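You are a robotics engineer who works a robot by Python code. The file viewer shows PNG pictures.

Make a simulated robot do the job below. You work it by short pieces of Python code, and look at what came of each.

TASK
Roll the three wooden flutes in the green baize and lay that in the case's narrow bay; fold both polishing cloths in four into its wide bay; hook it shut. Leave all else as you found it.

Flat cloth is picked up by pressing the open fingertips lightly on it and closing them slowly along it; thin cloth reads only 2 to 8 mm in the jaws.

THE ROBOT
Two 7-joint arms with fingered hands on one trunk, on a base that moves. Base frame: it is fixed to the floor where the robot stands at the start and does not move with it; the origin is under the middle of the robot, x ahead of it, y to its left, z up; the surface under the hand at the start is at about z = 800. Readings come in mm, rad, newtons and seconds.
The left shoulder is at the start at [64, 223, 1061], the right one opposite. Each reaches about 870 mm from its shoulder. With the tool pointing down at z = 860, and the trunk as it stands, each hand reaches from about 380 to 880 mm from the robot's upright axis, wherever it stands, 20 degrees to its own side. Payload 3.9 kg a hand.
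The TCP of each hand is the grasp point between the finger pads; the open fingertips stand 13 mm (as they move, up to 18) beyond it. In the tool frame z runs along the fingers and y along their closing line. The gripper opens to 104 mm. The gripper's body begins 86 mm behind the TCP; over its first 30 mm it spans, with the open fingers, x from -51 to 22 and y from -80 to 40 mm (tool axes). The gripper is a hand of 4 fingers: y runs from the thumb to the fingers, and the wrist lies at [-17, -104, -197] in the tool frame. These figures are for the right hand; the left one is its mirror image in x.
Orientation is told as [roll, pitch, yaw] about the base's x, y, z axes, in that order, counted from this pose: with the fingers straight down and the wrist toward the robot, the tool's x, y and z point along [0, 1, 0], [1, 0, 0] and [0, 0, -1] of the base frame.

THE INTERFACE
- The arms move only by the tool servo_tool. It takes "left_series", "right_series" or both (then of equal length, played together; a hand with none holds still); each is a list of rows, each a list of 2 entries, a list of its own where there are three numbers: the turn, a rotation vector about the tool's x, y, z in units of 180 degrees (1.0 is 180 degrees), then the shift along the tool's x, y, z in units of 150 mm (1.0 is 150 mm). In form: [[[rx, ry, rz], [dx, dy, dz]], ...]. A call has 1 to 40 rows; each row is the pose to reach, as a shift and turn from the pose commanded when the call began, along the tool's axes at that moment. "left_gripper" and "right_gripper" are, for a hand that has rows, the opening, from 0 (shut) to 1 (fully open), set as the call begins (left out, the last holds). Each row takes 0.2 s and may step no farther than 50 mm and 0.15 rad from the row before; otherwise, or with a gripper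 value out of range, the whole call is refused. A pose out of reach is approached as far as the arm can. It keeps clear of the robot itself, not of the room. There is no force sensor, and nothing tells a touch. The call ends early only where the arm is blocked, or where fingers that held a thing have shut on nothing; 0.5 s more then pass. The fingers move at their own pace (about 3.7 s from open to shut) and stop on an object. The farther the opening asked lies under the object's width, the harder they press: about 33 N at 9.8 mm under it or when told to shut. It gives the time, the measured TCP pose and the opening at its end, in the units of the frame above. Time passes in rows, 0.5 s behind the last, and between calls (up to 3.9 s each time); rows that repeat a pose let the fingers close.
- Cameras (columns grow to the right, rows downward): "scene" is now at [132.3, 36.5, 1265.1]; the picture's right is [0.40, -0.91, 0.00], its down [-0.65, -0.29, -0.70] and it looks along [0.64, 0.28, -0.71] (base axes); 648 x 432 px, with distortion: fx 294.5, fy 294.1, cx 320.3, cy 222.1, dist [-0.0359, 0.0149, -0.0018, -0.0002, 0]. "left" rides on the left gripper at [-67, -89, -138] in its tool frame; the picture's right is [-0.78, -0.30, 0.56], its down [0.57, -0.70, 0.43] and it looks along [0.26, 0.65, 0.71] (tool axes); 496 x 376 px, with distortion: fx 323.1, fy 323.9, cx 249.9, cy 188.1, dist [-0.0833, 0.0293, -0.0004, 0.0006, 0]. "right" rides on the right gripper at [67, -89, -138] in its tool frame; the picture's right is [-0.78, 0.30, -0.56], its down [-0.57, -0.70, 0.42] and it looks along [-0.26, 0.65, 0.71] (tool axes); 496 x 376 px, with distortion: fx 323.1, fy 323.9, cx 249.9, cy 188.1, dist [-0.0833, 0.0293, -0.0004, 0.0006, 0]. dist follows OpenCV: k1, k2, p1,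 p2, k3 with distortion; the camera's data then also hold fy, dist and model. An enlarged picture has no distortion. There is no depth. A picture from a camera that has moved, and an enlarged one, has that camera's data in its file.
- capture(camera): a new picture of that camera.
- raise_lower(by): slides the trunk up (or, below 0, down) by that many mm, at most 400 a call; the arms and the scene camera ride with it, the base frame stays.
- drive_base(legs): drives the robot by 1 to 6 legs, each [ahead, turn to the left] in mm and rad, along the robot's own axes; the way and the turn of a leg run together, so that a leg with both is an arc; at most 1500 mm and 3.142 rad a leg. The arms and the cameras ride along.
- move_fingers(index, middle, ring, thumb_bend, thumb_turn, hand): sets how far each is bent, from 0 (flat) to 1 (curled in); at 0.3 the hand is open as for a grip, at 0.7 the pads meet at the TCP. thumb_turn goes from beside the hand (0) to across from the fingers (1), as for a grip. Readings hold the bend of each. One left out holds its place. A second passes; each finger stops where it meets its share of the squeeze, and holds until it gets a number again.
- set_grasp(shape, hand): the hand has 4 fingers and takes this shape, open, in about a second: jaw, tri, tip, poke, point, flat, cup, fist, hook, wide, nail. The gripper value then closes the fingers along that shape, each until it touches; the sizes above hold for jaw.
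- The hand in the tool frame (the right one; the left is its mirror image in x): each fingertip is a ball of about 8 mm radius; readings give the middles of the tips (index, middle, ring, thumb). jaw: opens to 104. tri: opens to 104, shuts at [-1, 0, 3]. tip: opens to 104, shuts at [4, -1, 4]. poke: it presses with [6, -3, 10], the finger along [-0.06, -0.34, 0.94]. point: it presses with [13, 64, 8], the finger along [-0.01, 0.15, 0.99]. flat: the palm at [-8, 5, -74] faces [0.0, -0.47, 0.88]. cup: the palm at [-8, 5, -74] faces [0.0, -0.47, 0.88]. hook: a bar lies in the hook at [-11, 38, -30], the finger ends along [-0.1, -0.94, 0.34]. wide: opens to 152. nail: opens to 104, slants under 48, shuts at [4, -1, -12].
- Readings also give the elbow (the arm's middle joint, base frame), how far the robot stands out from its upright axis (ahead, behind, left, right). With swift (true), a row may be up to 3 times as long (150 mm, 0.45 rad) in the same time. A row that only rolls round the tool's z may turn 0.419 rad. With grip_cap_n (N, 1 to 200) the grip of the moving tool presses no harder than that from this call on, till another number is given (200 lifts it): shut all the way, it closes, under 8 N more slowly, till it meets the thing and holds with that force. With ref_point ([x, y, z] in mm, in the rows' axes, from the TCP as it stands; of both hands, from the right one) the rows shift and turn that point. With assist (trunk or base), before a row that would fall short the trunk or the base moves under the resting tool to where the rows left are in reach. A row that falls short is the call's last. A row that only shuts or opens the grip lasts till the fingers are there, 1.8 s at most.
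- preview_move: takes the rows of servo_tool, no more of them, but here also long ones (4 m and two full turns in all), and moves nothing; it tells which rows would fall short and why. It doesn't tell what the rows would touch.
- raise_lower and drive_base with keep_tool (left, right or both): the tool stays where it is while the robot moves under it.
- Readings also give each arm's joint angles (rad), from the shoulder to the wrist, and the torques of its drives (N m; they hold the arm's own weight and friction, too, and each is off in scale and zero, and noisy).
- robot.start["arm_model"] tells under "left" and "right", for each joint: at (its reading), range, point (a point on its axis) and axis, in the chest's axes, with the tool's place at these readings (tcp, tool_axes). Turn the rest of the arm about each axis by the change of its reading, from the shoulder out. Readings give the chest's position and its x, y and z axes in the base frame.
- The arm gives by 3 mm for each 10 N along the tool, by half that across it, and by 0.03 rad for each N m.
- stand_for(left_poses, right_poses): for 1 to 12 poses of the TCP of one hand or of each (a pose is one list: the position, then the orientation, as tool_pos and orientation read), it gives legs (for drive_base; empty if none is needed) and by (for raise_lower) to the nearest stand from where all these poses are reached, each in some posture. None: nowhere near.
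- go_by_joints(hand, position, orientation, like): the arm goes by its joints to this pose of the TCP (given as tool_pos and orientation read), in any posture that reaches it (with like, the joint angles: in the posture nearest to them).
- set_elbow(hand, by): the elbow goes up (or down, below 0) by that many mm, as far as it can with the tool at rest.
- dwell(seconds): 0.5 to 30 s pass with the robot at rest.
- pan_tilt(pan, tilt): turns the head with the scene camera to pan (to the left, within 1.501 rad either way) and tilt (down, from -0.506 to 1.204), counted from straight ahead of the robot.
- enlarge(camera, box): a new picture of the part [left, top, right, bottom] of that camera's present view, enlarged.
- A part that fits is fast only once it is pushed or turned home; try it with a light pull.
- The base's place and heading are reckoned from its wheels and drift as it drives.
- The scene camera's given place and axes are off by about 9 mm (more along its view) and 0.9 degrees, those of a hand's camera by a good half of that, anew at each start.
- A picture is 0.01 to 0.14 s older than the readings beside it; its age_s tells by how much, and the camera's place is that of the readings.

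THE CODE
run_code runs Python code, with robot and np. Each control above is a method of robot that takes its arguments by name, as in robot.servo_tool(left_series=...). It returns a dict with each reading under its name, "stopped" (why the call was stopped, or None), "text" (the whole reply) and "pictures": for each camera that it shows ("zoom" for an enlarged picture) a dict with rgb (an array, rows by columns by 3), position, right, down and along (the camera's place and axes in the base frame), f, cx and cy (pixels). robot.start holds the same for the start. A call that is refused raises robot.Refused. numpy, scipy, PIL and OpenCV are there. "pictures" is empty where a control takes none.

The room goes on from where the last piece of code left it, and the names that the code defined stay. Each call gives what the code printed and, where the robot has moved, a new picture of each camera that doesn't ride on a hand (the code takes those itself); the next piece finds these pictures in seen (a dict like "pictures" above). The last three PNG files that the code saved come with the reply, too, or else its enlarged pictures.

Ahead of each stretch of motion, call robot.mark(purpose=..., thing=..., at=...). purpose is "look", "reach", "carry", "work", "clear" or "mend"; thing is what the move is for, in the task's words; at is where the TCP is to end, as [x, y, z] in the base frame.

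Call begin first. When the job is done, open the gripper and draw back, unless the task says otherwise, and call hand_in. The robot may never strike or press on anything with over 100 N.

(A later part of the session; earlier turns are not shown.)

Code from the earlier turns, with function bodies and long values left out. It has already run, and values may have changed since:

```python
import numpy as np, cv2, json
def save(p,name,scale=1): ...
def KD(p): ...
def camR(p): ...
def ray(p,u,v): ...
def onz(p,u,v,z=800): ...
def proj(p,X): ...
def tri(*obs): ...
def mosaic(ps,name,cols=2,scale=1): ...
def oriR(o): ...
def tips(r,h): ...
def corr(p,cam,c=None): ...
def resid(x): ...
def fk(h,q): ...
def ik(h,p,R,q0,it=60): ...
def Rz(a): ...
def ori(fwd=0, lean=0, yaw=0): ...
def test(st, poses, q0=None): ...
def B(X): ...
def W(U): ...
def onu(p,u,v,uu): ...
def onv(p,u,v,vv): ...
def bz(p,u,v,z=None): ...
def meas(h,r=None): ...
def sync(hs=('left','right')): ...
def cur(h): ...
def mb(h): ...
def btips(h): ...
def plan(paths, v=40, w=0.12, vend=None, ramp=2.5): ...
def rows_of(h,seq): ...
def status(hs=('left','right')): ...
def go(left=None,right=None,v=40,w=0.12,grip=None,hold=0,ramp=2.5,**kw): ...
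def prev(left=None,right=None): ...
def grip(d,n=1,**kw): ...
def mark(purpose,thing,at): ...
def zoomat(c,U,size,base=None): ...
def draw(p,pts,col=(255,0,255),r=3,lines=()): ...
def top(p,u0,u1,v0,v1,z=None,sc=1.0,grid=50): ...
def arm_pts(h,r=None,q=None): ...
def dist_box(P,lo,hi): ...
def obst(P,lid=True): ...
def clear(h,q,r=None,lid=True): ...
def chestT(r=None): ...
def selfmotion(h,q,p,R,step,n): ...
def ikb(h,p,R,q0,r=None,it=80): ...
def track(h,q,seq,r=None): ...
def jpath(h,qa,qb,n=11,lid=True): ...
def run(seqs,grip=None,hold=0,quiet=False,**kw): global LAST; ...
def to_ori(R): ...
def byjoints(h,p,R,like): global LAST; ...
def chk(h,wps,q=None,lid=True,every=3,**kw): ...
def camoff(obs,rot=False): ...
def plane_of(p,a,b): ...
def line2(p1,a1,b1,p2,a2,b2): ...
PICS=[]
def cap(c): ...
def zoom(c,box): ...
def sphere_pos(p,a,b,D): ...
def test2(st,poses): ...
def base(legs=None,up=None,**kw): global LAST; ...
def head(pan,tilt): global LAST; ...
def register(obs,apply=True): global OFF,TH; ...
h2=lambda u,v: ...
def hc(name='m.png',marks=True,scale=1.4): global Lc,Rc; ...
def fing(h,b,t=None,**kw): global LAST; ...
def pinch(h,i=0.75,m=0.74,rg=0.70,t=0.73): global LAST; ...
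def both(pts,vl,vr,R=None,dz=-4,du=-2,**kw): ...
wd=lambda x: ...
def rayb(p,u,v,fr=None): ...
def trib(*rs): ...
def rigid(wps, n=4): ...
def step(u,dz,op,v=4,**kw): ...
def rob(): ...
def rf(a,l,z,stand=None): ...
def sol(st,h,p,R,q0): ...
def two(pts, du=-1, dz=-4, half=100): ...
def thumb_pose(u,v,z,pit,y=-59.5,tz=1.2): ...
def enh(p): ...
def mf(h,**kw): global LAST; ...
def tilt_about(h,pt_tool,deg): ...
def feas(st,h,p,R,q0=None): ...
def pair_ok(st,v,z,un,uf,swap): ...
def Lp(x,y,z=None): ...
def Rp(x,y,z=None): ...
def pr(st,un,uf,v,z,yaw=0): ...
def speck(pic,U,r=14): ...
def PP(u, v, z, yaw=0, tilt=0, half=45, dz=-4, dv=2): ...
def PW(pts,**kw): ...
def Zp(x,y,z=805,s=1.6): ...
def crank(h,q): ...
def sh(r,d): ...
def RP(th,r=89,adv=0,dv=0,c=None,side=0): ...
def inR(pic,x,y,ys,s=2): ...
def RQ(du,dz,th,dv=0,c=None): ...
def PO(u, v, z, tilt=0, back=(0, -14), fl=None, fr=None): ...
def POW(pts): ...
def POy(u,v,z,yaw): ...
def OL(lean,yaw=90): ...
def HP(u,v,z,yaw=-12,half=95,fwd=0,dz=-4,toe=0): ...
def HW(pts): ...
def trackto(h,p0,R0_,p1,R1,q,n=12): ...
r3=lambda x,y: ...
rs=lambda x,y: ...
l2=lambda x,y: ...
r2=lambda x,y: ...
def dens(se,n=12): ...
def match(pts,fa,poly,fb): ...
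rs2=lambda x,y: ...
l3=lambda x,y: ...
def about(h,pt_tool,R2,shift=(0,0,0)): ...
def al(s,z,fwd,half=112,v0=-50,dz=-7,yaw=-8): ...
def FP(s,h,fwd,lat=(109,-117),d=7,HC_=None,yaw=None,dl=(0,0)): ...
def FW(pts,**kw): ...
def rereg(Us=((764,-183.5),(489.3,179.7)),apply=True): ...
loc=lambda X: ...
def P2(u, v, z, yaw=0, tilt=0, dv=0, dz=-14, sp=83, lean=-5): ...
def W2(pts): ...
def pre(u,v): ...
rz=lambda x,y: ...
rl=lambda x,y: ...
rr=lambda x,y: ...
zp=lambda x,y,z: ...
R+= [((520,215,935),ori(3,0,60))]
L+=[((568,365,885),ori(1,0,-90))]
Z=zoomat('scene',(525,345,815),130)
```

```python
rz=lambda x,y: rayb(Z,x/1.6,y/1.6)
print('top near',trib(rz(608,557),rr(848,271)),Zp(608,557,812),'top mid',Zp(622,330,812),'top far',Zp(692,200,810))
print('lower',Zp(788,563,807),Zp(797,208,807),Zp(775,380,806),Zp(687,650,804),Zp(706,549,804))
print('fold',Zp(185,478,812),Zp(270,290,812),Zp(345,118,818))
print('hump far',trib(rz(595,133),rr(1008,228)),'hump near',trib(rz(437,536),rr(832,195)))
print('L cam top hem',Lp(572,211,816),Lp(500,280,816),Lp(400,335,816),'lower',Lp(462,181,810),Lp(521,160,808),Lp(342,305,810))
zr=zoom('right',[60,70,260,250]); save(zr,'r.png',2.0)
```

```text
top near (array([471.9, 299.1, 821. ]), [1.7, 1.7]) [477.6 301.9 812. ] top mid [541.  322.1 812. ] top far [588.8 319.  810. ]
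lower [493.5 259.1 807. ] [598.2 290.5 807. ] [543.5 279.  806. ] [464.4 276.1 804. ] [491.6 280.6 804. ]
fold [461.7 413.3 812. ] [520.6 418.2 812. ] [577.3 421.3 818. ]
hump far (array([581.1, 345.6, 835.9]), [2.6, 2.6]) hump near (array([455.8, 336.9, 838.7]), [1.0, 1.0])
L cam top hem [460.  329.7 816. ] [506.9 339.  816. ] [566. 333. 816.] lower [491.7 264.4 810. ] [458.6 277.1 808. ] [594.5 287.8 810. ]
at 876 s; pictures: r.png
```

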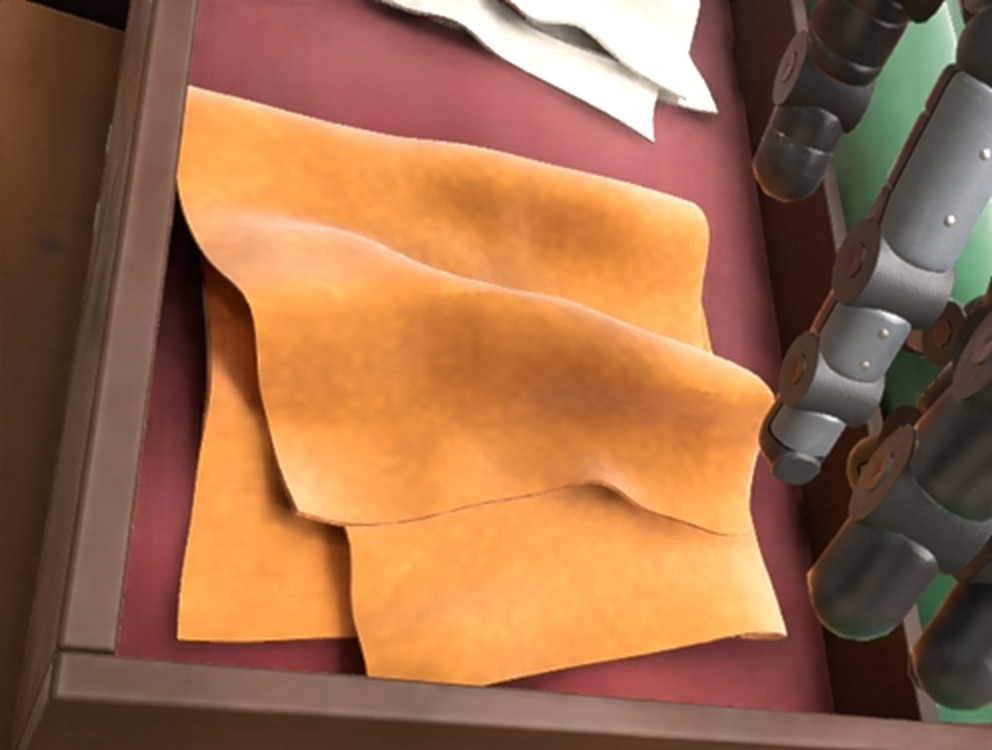

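```python
OS=ori(0.5,1.5,-90)
L=[((545,360,862),OS),((542,358,840),OS),((542,356,822.5),OS)]
mark('work','orange polishing cloth',L[-1][0])
go(left=L[:2],v=14,grip={'left':28},hold=3)
print(btips('left').round(1))
Z=zoomat('scene',(535,345,820),100); save(Z,'z.png',1.5); hc('m.png')
```

```text
stopped: None {} t 878.1 chest 1160.2
l tcp [541.9 358.1 839.7] dev [-0.1  0.1 -0.3] rot dev 0.004 w 27.9 elbow [ 252.7  624.7 1123.9] q [0.94, 1.17, -1.1, 1.92, 1.92, -1.01, -1.05]
[[532.9 336.2 835.7]
 [552.6 336.9 835.7]
 [572.7 337.2 841.6]
 [542.  381.7 835.5]]
at 878 s; pictures: scene, z.png, m.png
```

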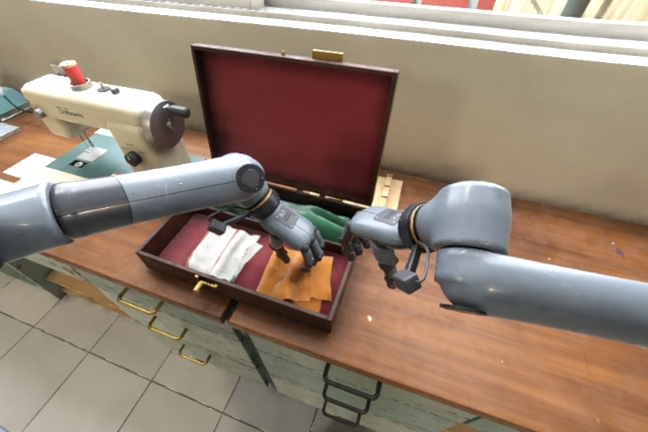

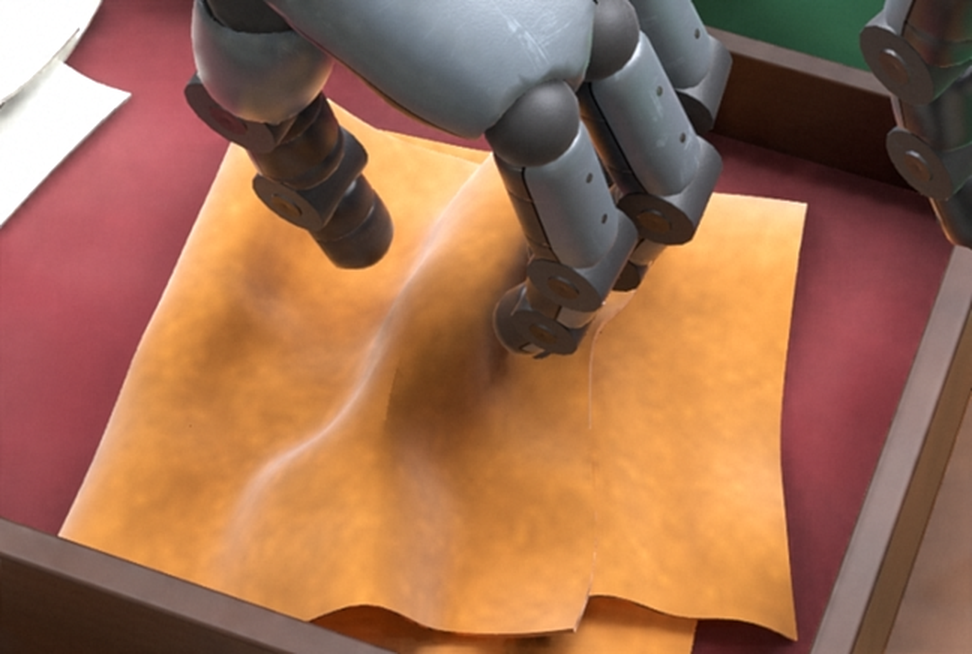

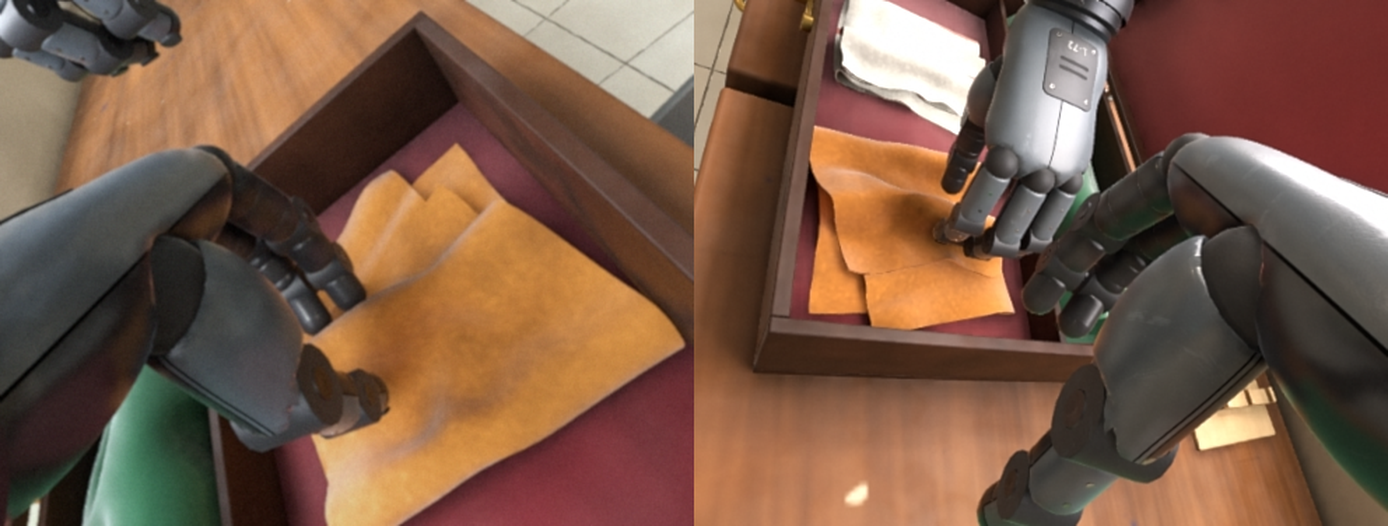

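```python
go(left=[((542,358,822.5),OS)],v=7,hold=1); print(btips('left').round(1))
mf('left',index=0.36,middle=0.36,ring=0.36); print(btips('left').round(1))
Z=zoomat('scene',(535,335,820),100); save(Z,'z.png',1.5); hc('m.png')
```

```text
stopped: None {} t 879.4 chest 1160.2
l tcp [542.1 357.8 825.5] dev [ 0.1 -0.2  3. ] rot dev 0.004 w 27.9 elbow [ 254.1  623.1 1115.9] q [0.92, 1.15, -1.12, 1.89, 1.9, -0.99, -1.07]
[[532.9 336.8 821.2]
 [553.6 337.6 822.4]
 [573.  336.9 827.5]
 [542.1 381.3 821.3]]
None 59.1 [[-12.9, 51.4, 4.1], [10.4, 51.2, 4.2], [34.1, 51.5, 0.8], [0.8, -22.2, 2.8]] [0.36, 0.37, 0.36, 0.51, 1.0] [0.1 0.1 2.5]
[[529.3 306.6 821.1]
 [552.6 306.8 821.6]
 [576.2 306.6 825.7]
 [543.  380.3 822. ]]
at 881 s; pictures: scene, z.png, m.png
```

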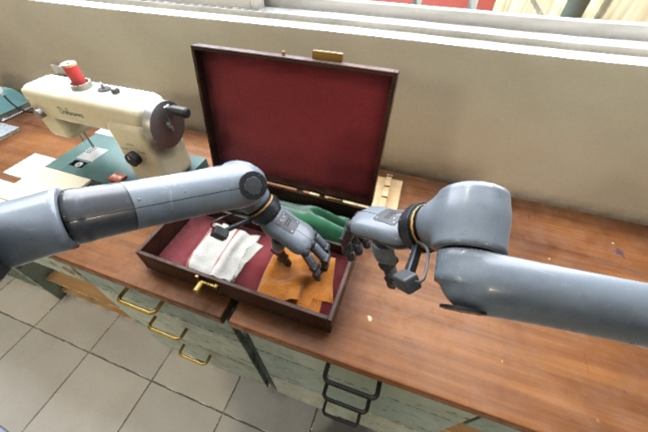

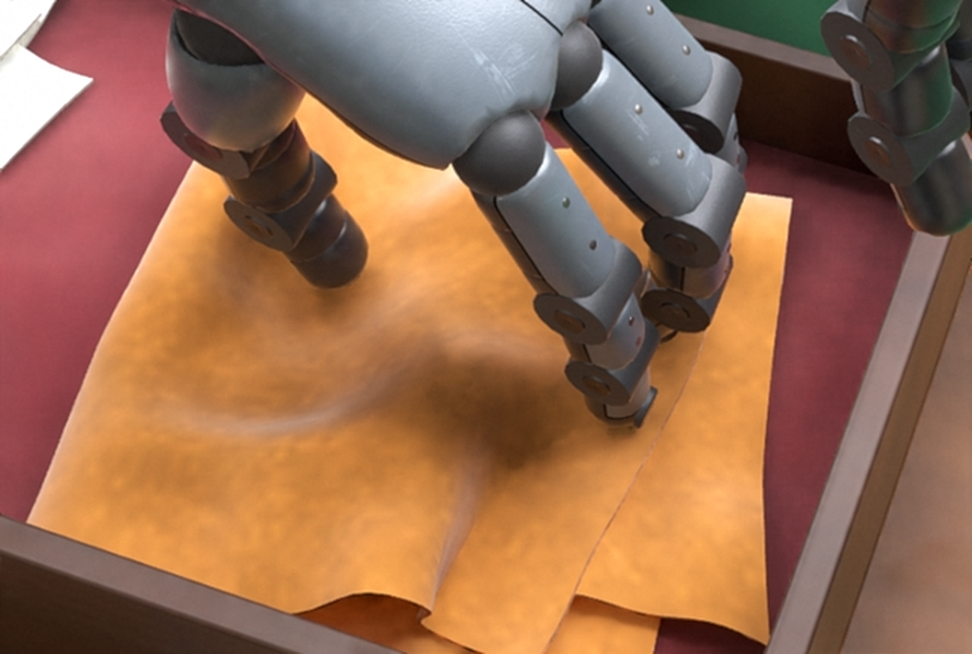

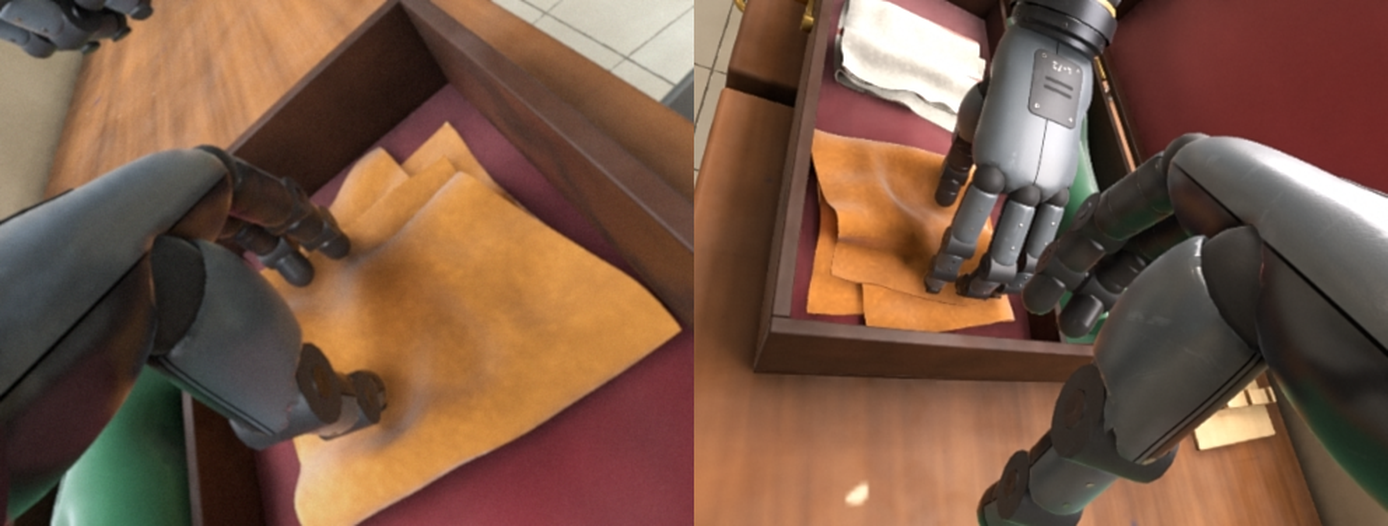

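```python
mf('left',index=0.28,middle=0.28,ring=0.28)
mark('work','orange polishing cloth',(505,352,860))
go(left=[((542,358,845),OS),((520,360,868),OS)],v=14,grip={'left':30},hold=2)
Z=zoomat('scene',(520,335,815),120); save(Z,'z.png',1.6); hc('m.png'); zr=zoom('right',[60,70,260,250]); save(zr,'r.png',2.0)
```

```text
None 65.0 [[-11.7, 56.5, 3.0], [10.6, 62.6, 2.6], [34.5, 62.0, -0.4], [0.8, -22.2, 2.8]] [0.31, 0.28, 0.28, 0.59, 1.0] [ 0.1 -0.2  2.3]
stopped: None {} t 883.6 chest 1158.7
l tcp [519.5 360.1 867.3] dev [-0.5  0.1 -0.7] rot dev 0.004 w 30.0 elbow [ 233.4  636.2 1144.9] q [0.97, 1.28, -1.09, 2.04, 1.97, -1.0, -1.01]
at 884 s; pictures: scene, z.png, m.png, r.png
```

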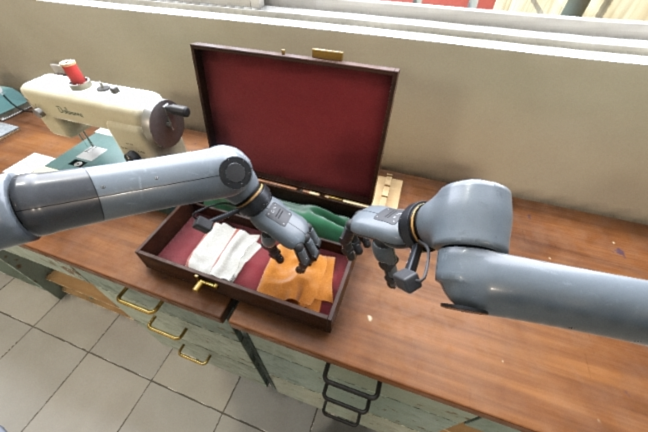

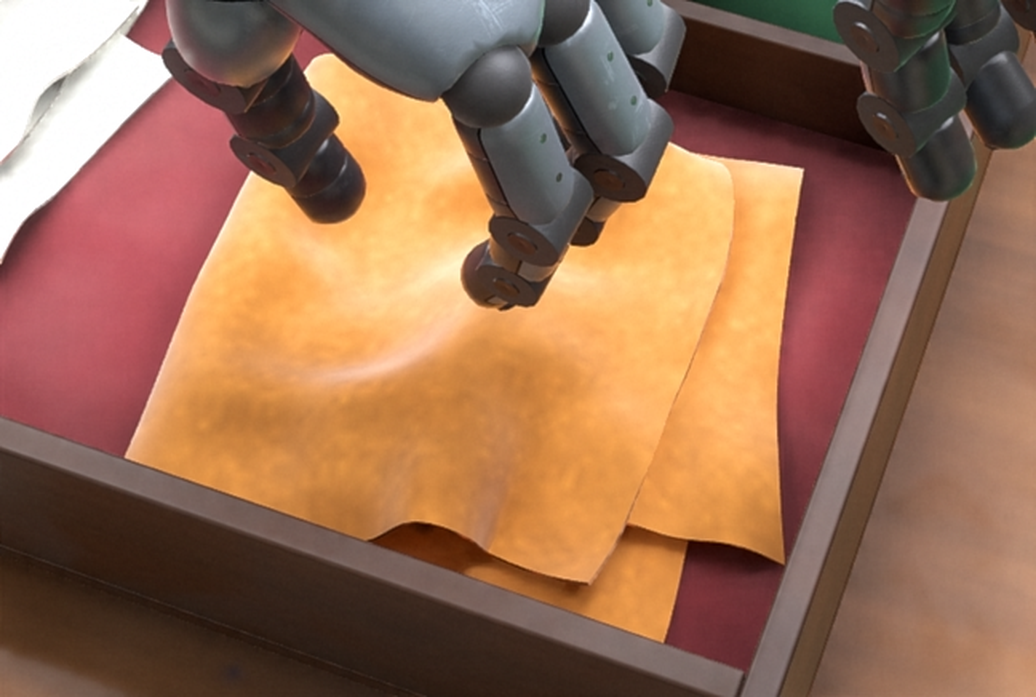

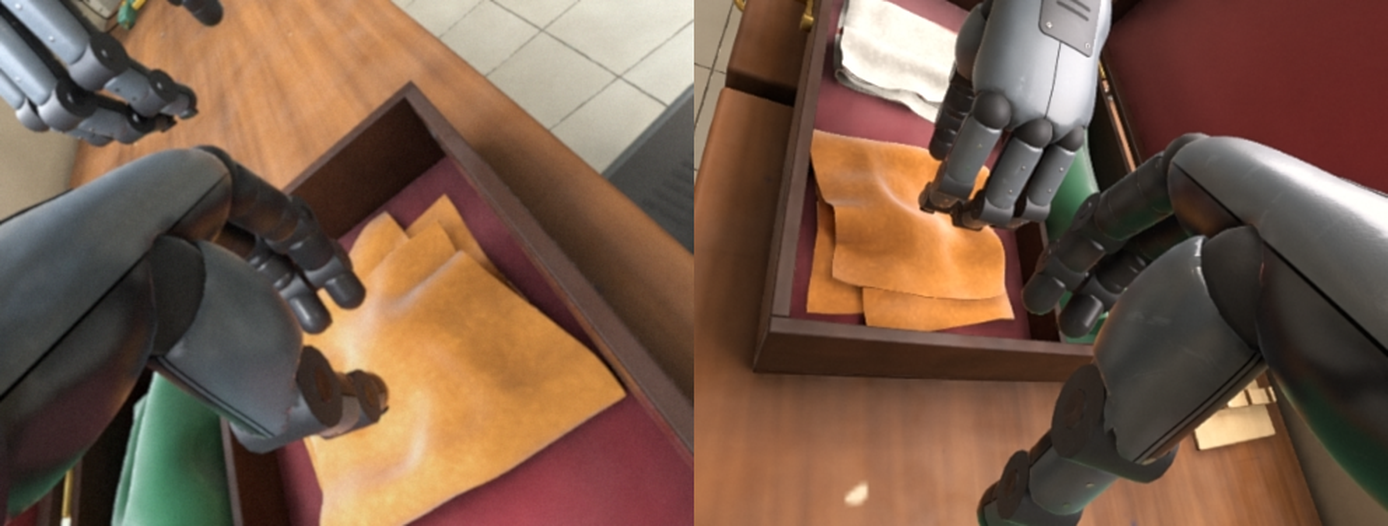

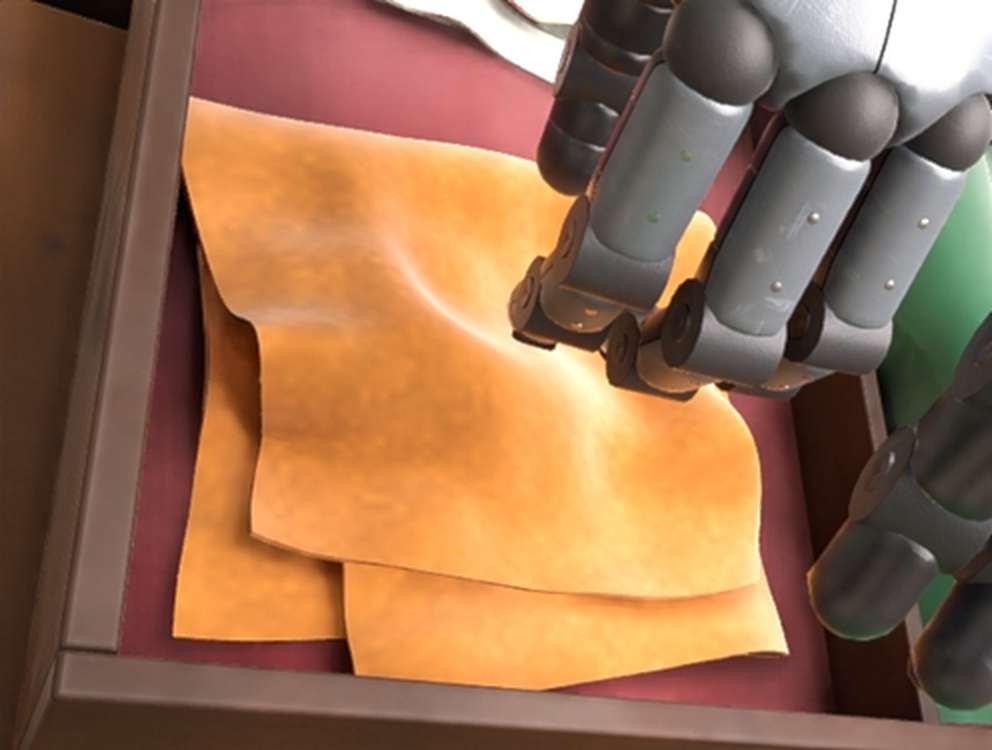

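```python
print(Zp(587,583,812),Zp(415,522,832),Zp(480,548,815),Zp(690,370,812),Zp(730,170,812))
mark('work','orange polishing cloth',(483,340,822.5))
go(left=[((490,343,850),OS),((483,340,835),OS),((483,340,822.5),OS)],v=[14,10,7],grip={'left':38},hold=1); print(btips('left').round(1))
mf('left',index=0.36,middle=0.36,ring=0.36); print(btips('left').round(1))
Z=zoomat('scene',(515,335,815),110); save(Z,'z.png',1.5); zr=zoom('right',[60,70,260,250]); save(zr,'r.png',2.0)
```

```text
[468.3 296.7 812. ] [460.4 334.6 832. ] [466.8 322.5 815. ] [528.6 292.7 812. ] [587.7 302.4 812. ]
stopped: None {} t 885.5 chest 1158.6
l tcp [483.1 340.5 825. ] dev [0.1 0.5 2.5] rot dev 0.003 w 37.9 elbow [ 221.9  639.2 1130.9] q [0.88, 1.29, -1.15, 2.15, 1.83, -0.88, -0.95]
[[474.4 314.1 820.9]
 [494.2 313.5 821.3]
 [515.7 312.8 826.3]
 [483.5 368.2 821.7]]
None 65.2 [[-11.9, 52.1, 4.0], [11.3, 52.4, 3.6], [34.6, 52.0, 1.6], [0.3, -27.7, 3.1]] [0.36, 0.36, 0.36, 0.51, 1.0] [0.2 0.7 2.6]
[[471.4 288.5 821. ]
 [494.6 288.3 822.1]
 [517.8 288.7 824.7]
 [483.5 368.4 821.9]]
at 887 s; pictures: scene, z.png, r.png
```

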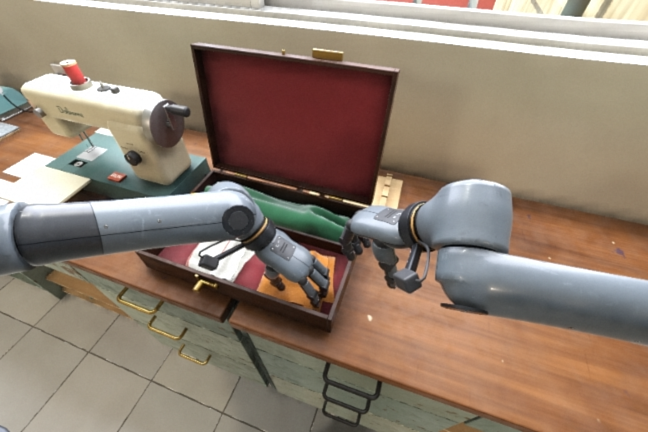

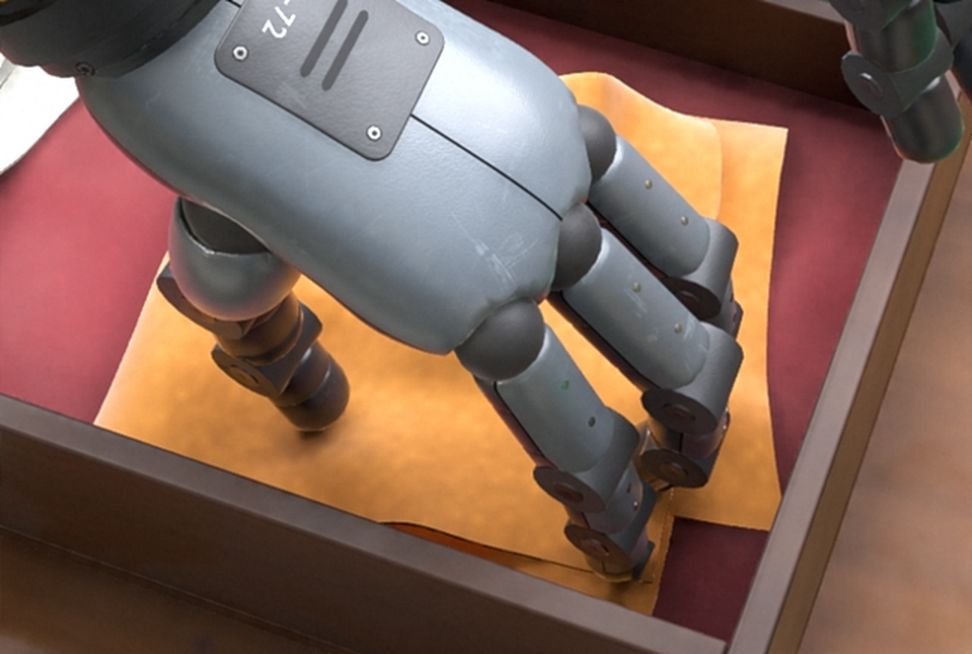

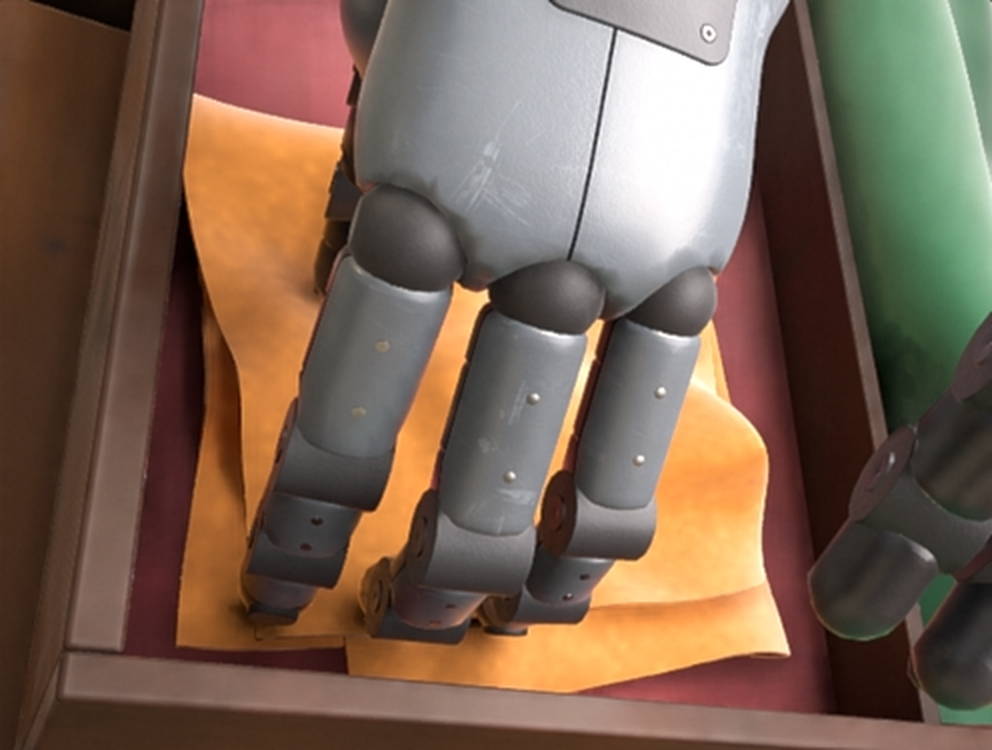

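```python
L=[((483,340,850),OS),((490,345,900),ori(2,0,-85)),((540,370,1010),ori(5,0,-55))]
ql=chk('left',L,every=3,v=24)
mark('clear','orange polishing cloth',L[-1][0])
go(left=L,v=[12,22,28],hold=1)
S=cap('scene'); Z=zoomat('scene',(530,430,820),210); save(Z,'z.png',1.8); hc('m.png')
```

```text
0 [483.  340.  831.2] [0.89, 1.3, -1.14, 2.16, 1.84, -0.89, -0.95] mg 0.36 el [ 220.   640.  1133.7] {'case': 85, 'bench': 142, 'wall': 417, 'lid': 212}
3 [488.3 343.9 891.8] [0.95, 1.38, -1.05, 2.2, 1.97, -0.94, -0.87] mg 0.32 el [ 210.4  645.1 1161.4] {'case': 143, 'bench': 200, 'wall': 415, 'lid': 218}
6 [507.3 354.4 953.5] [1.01, 1.48, -0.97, 2.23, 2.04, -0.91, -0.67] mg 0.29 el [ 192.6  649.1 1190.9] {'case': 202, 'bench': 259, 'wall': 413, 'lid': 225}
9 [ 535.7  368.  1003.9] [1.08, 1.56, -0.95, 2.26, 1.95, -0.83, -0.33] mg 0.26 el [ 177.8  649.6 1213.7] {'case': 251, 'bench': 308, 'wall': 410, 'lid': 230}
10 [ 540.  370. 1010.] [1.09, 1.57, -0.96, 2.26, 1.92, -0.82, -0.27] mg 0.25 el [ 176.4  649.5 1216.2] {'case': 257, 'bench': 314, 'wall': 410, 'lid': 231}
stopped: None {} t 889.4 chest 1159.3
l tcp [ 540.5  370.2 1010.3] dev [0.5 0.2 0.3] rot dev 0.004 w 66.1 elbow [ 175.7  649.9 1219. ] q [1.11, 1.58, -0.97, 2.26, 1.92, -0.8, -0.27]
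at 889 s; pictures: scene, z.png, m.png
```

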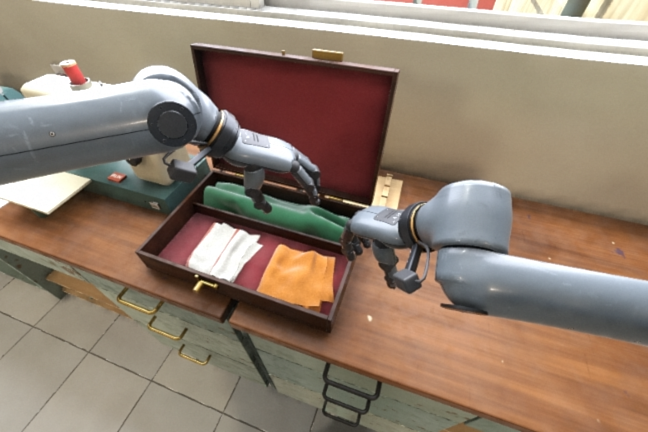

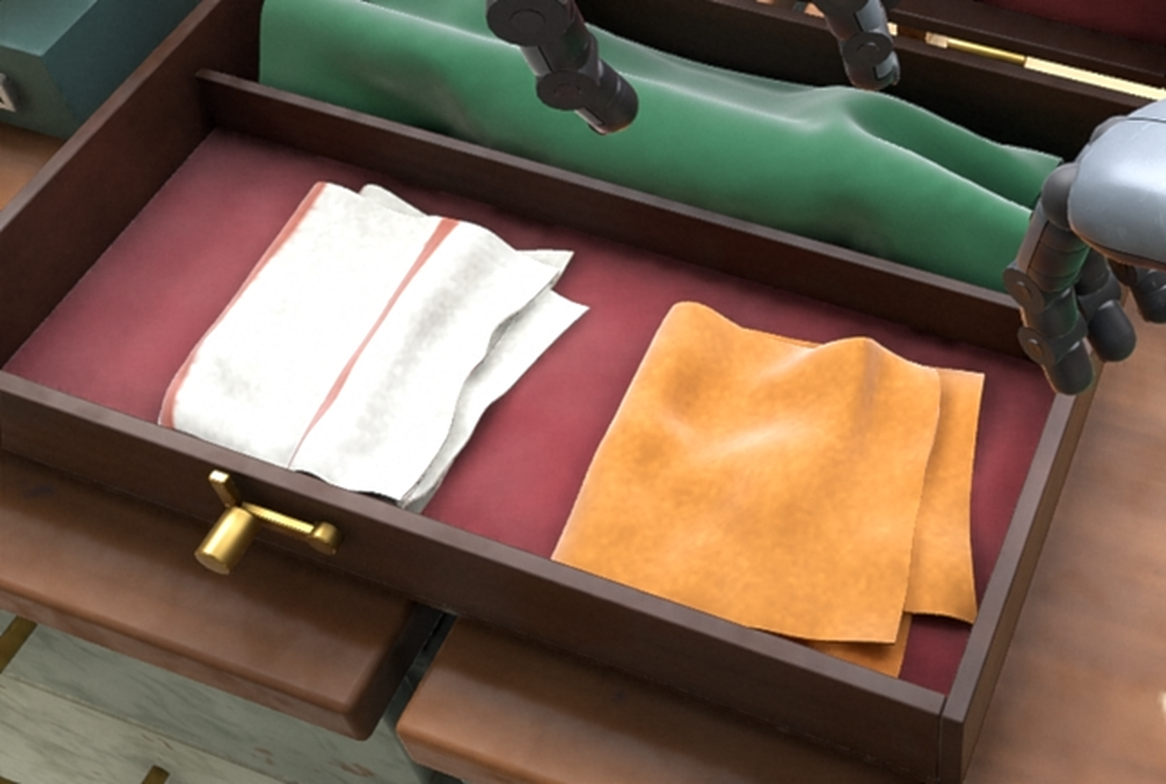

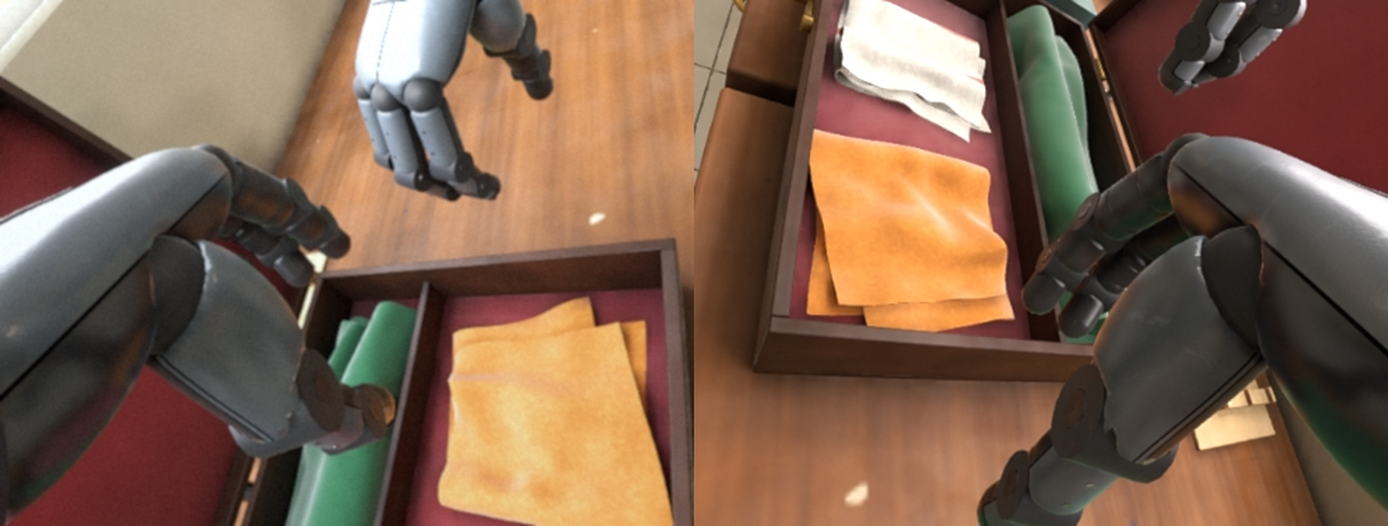

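```python
zh=zoomat('scene',(425,485,835),50); zp_=zoomat('scene',(795,461,1155),40); zt=zoomat('scene',(800,368,1160),56); zl2=zoomat('scene',(790,250,1140),50)
mosaic([zh,zp_,zt,zl2],'z.png',scale=1.0)
Z=zoomat('scene',(670,460,850),200); save(Z,'r.png',1.8)
```

```text
at 889 s; pictures: z.png, r.png
```

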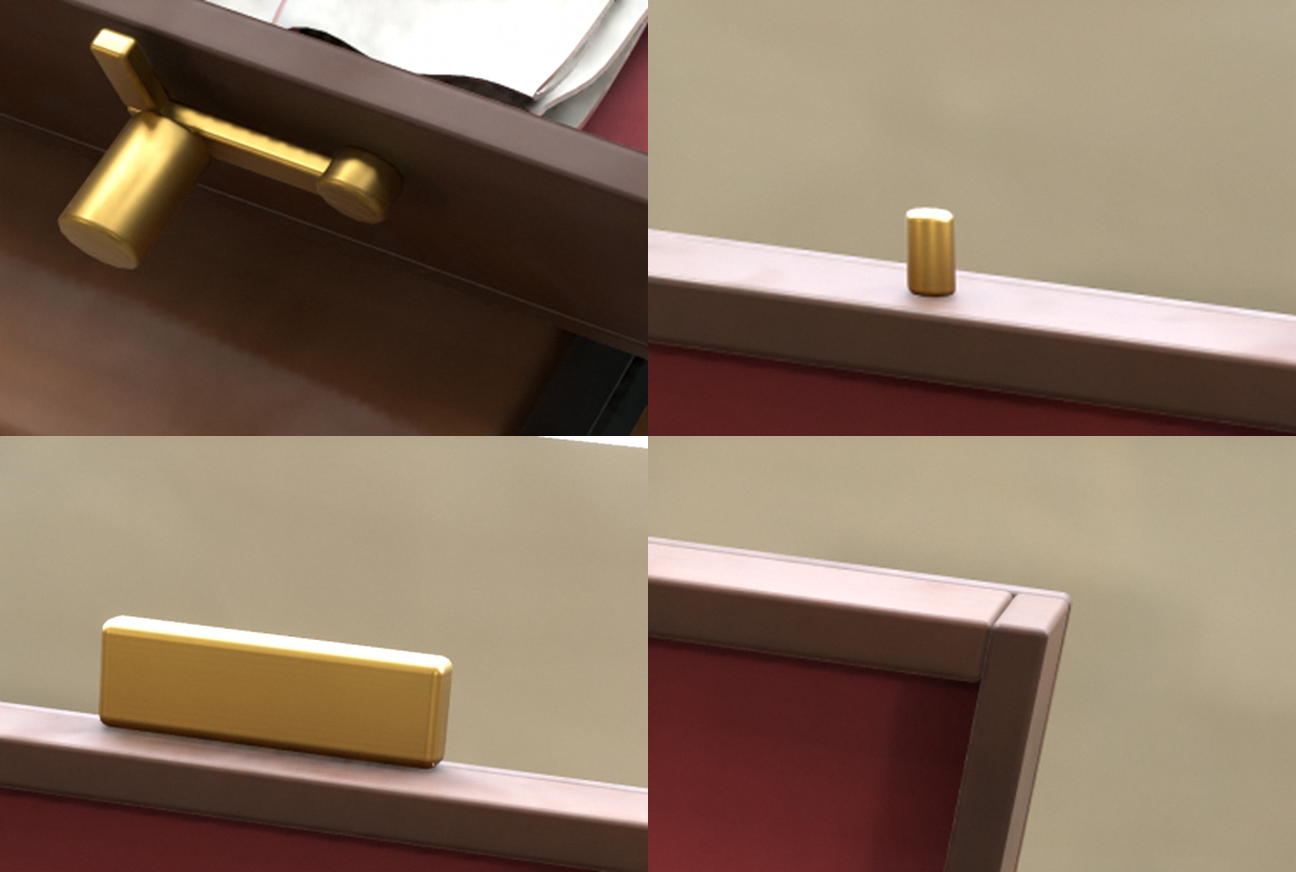

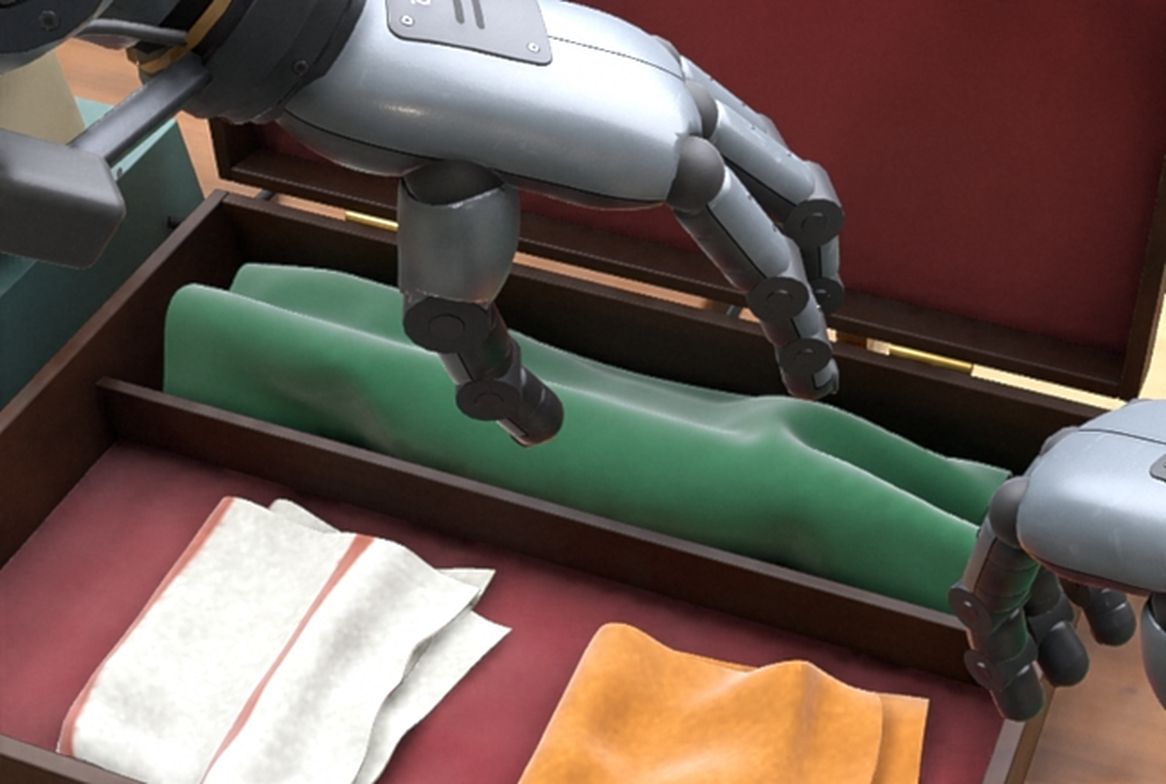

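```python
def atu(p,x,y,u): o,d=rayb(p,x,y); return (o+d*(u-o[0])/d[0]).round(1)
def atv(p,x,y,v): o,d=rayb(p,x,y); return (o+d*(v-o[1])/d[1]).round(1)
print('rim front top edge',atu(zh,400,120,437),bz(zh,400,120,854).round(1),'case foot',bz(zh,400,262,801).round(1))
for u in (424,427): print('pivot cap centre',u,atu(zh,352,197,u))
print('pivot base',atu(zh,375,172,436))
for u in (429,431): print('barb tip',u,atu(zh,113,42,u),'knob base',atu(zh,172,138,u-1))
for u in (403,406,409): print('knob end',u,atu(zh,97,240,u),atu(zh,60,225,u),atu(zh,137,258,u))
# lid: corner lines on the plane v=245
for nm,(x,y) in dict(rim_corner=(1046,636),outer_corner=(1070,600)).items(): print(nm,atv(zl2,x-648,y-436,245))
zk=zoomat('scene',(738,250,862),40); zr=zoom('right',[0,0,130,98]); zl3=zoom('left',[130,150,330,301])
mosaic([zk,zr,zl3],'z.png',scale=1.0)
```

```text
rim front top edge [437.  474.7 851.6] [436.  473.3 854. ] case foot [434.9 488.7 801. ]
pivot cap centre 424 [424.  475.4 849.5]
pivot cap centre 427 [427.  479.9 841.7]
pivot base [436.  484.8 831.2]
barb tip 429 [429.  516.2 864. ] knob base [428.  514.5 837.7]
barb tip 431 [431.  519.5 859. ] knob base [430.  517.8 832.4]
knob end 403 [403.  503.9 855.5] [403.  510.1 856.2] [403.  497.4 854. ]
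knob end 406 [406.  509.3 846.8] [406.  515.6 847.5] [406.  502.8 845.2]
knob end 409 [409.  514.8 838.1] [409.  521.2 838.8] [409.  508.1 836.5]
rim_corner [ 836.1  245.  1126.1]
outer_corner [ 864.9  245.  1120.9]
at 889 s; pictures: z.png
```

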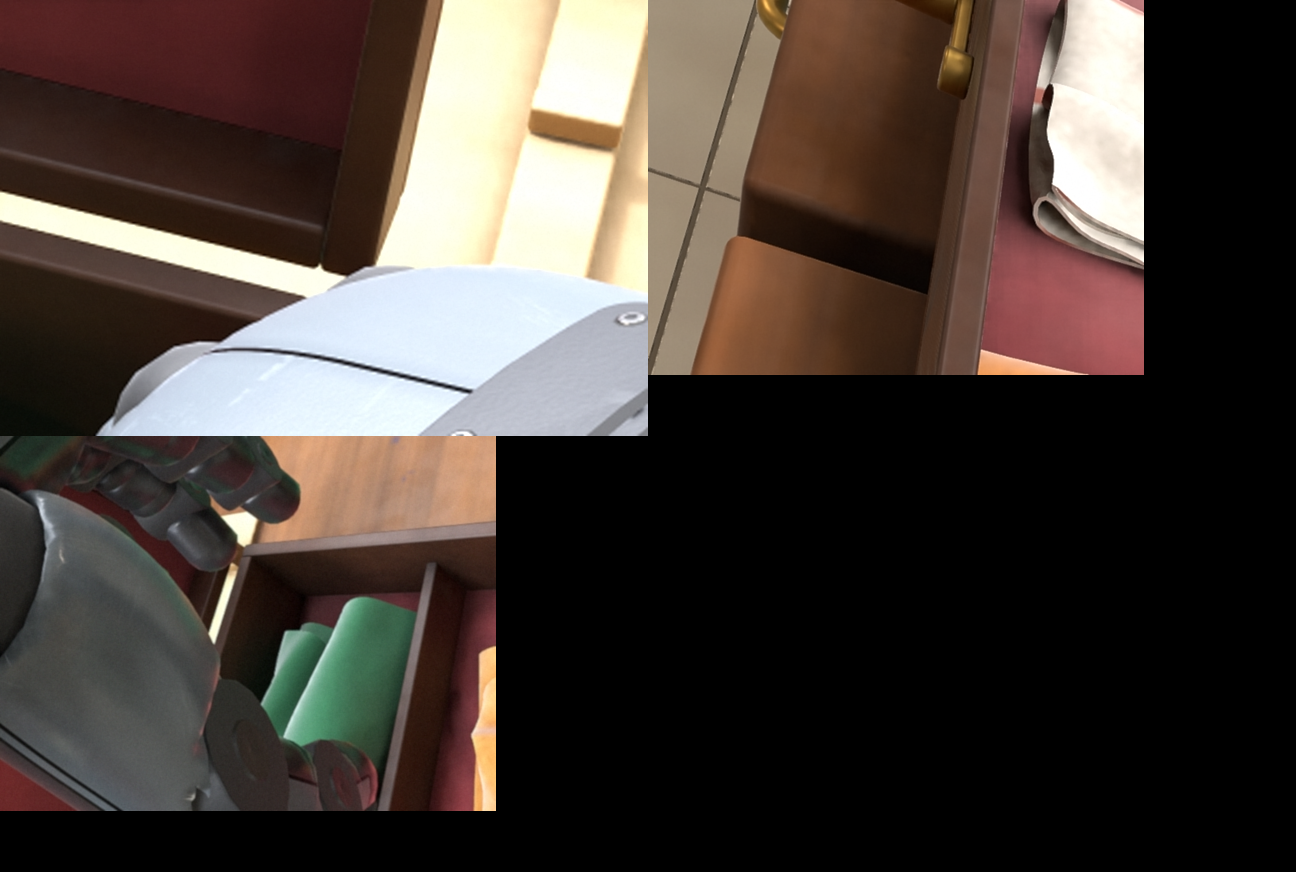

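```python
print('pivot',trib(rayb(zh,362,184),rayb(zr,955-648,72)))
for i,p in list(enumerate(PICS))[-60:]:
    if p.get('cam')=='right' or p.get('camera')=='right':
        pass
print([ (i,p.get('cam'),p['rgb'].shape,B(p['position']).round(0).tolist()) for i,p in list(enumerate(PICS))[-70:] if p.get('cam')=='right'])
from scipy.optimize import brentq
def atr(p,x,y,r,H=(735,855)):
    o,d=rayb(p,x,y); f=lambda t: np.hypot(*( (o+t*d)[[0,2]]-H))-r
    ts=np.linspace(200,1000,161); fs=[f(t) for t in ts]; out=[]
    for a,b,fa,fb in zip(ts,ts[1:],fs,fs[1:]):
        if fa*fb<0: X=o+brentq(f,a,b)*d; out.append((X.round(1).tolist(),round(np.degrees(np.arctan2(X[0]-H[0],X[2]-H[1])),1)))
    return out
print(B(zl2['position']))
for r in (295,298): print(r,atr(zl2,1046-648,636-436,r))
S=cap('scene'); zl4=zoomat('scene',(785,678,1147),50); mosaic([zl4],'z.png',scale=1.0)
```

```text
pivot (array([427.8, 479. , 840.5]), [2.1, 2.1])
[(940, 'right', (376, 496, 3), [423.0, 292.0, 1055.0]), (944, 'right', (376, 496, 3), [420.0, 333.0, 1002.0]), (948, 'right', (376, 496, 3), [412.0, 292.0, 987.0]), (951, 'right', (375, 496, 3), [412.0, 292.0, 987.0]), (953, 'right', (376, 496, 3), [412.0, 277.0, 957.0]), (957, 'right', (376, 496, 3), [415.0, 277.0, 951.0]), (961, 'right', (376, 496, 3), [416.0, 278.0, 950.0]), (965, 'right', (376, 496, 3), [416.0, 278.0, 950.0]), (969, 'right', (376, 496, 3), [414.0, 164.0, 1066.0]), (972, 'right', (375, 496, 3), [414.0, 164.0, 1066.0]), (976, 'right', (376, 496, 3), [414.0, 164.0, 1065.0]), (980, 'right', (376, 496, 3), [414.0, 164.0, 1066.0]), (984, 'right', (376, 496, 3), [414.0, 164.0, 1065.0]), (985, 'right', (375, 496, 3), [414.0, 164.0, 1065.0]), (988, 'right', (375, 496, 3), [414.0, 164.0, 1066.0]), (993, 'right', (376, 496, 3), [414.0, 164.0,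 1065.0]), (1006, 'right', (375, 496, 3), [414.0, 164.0, 1065.0])]
[ 229.8  188.6 1358.8]
295 [([785.0, 240.2, 1145.7], np.float64(9.8)), ([892.4, 250.2, 1104.5], np.float64(32.2))]
298 [([772.1, 239.1, 1150.7], np.float64(7.1)), ([905.3, 251.4, 1099.6], np.float64(34.8))]
at 889 s; pictures: z.png
```

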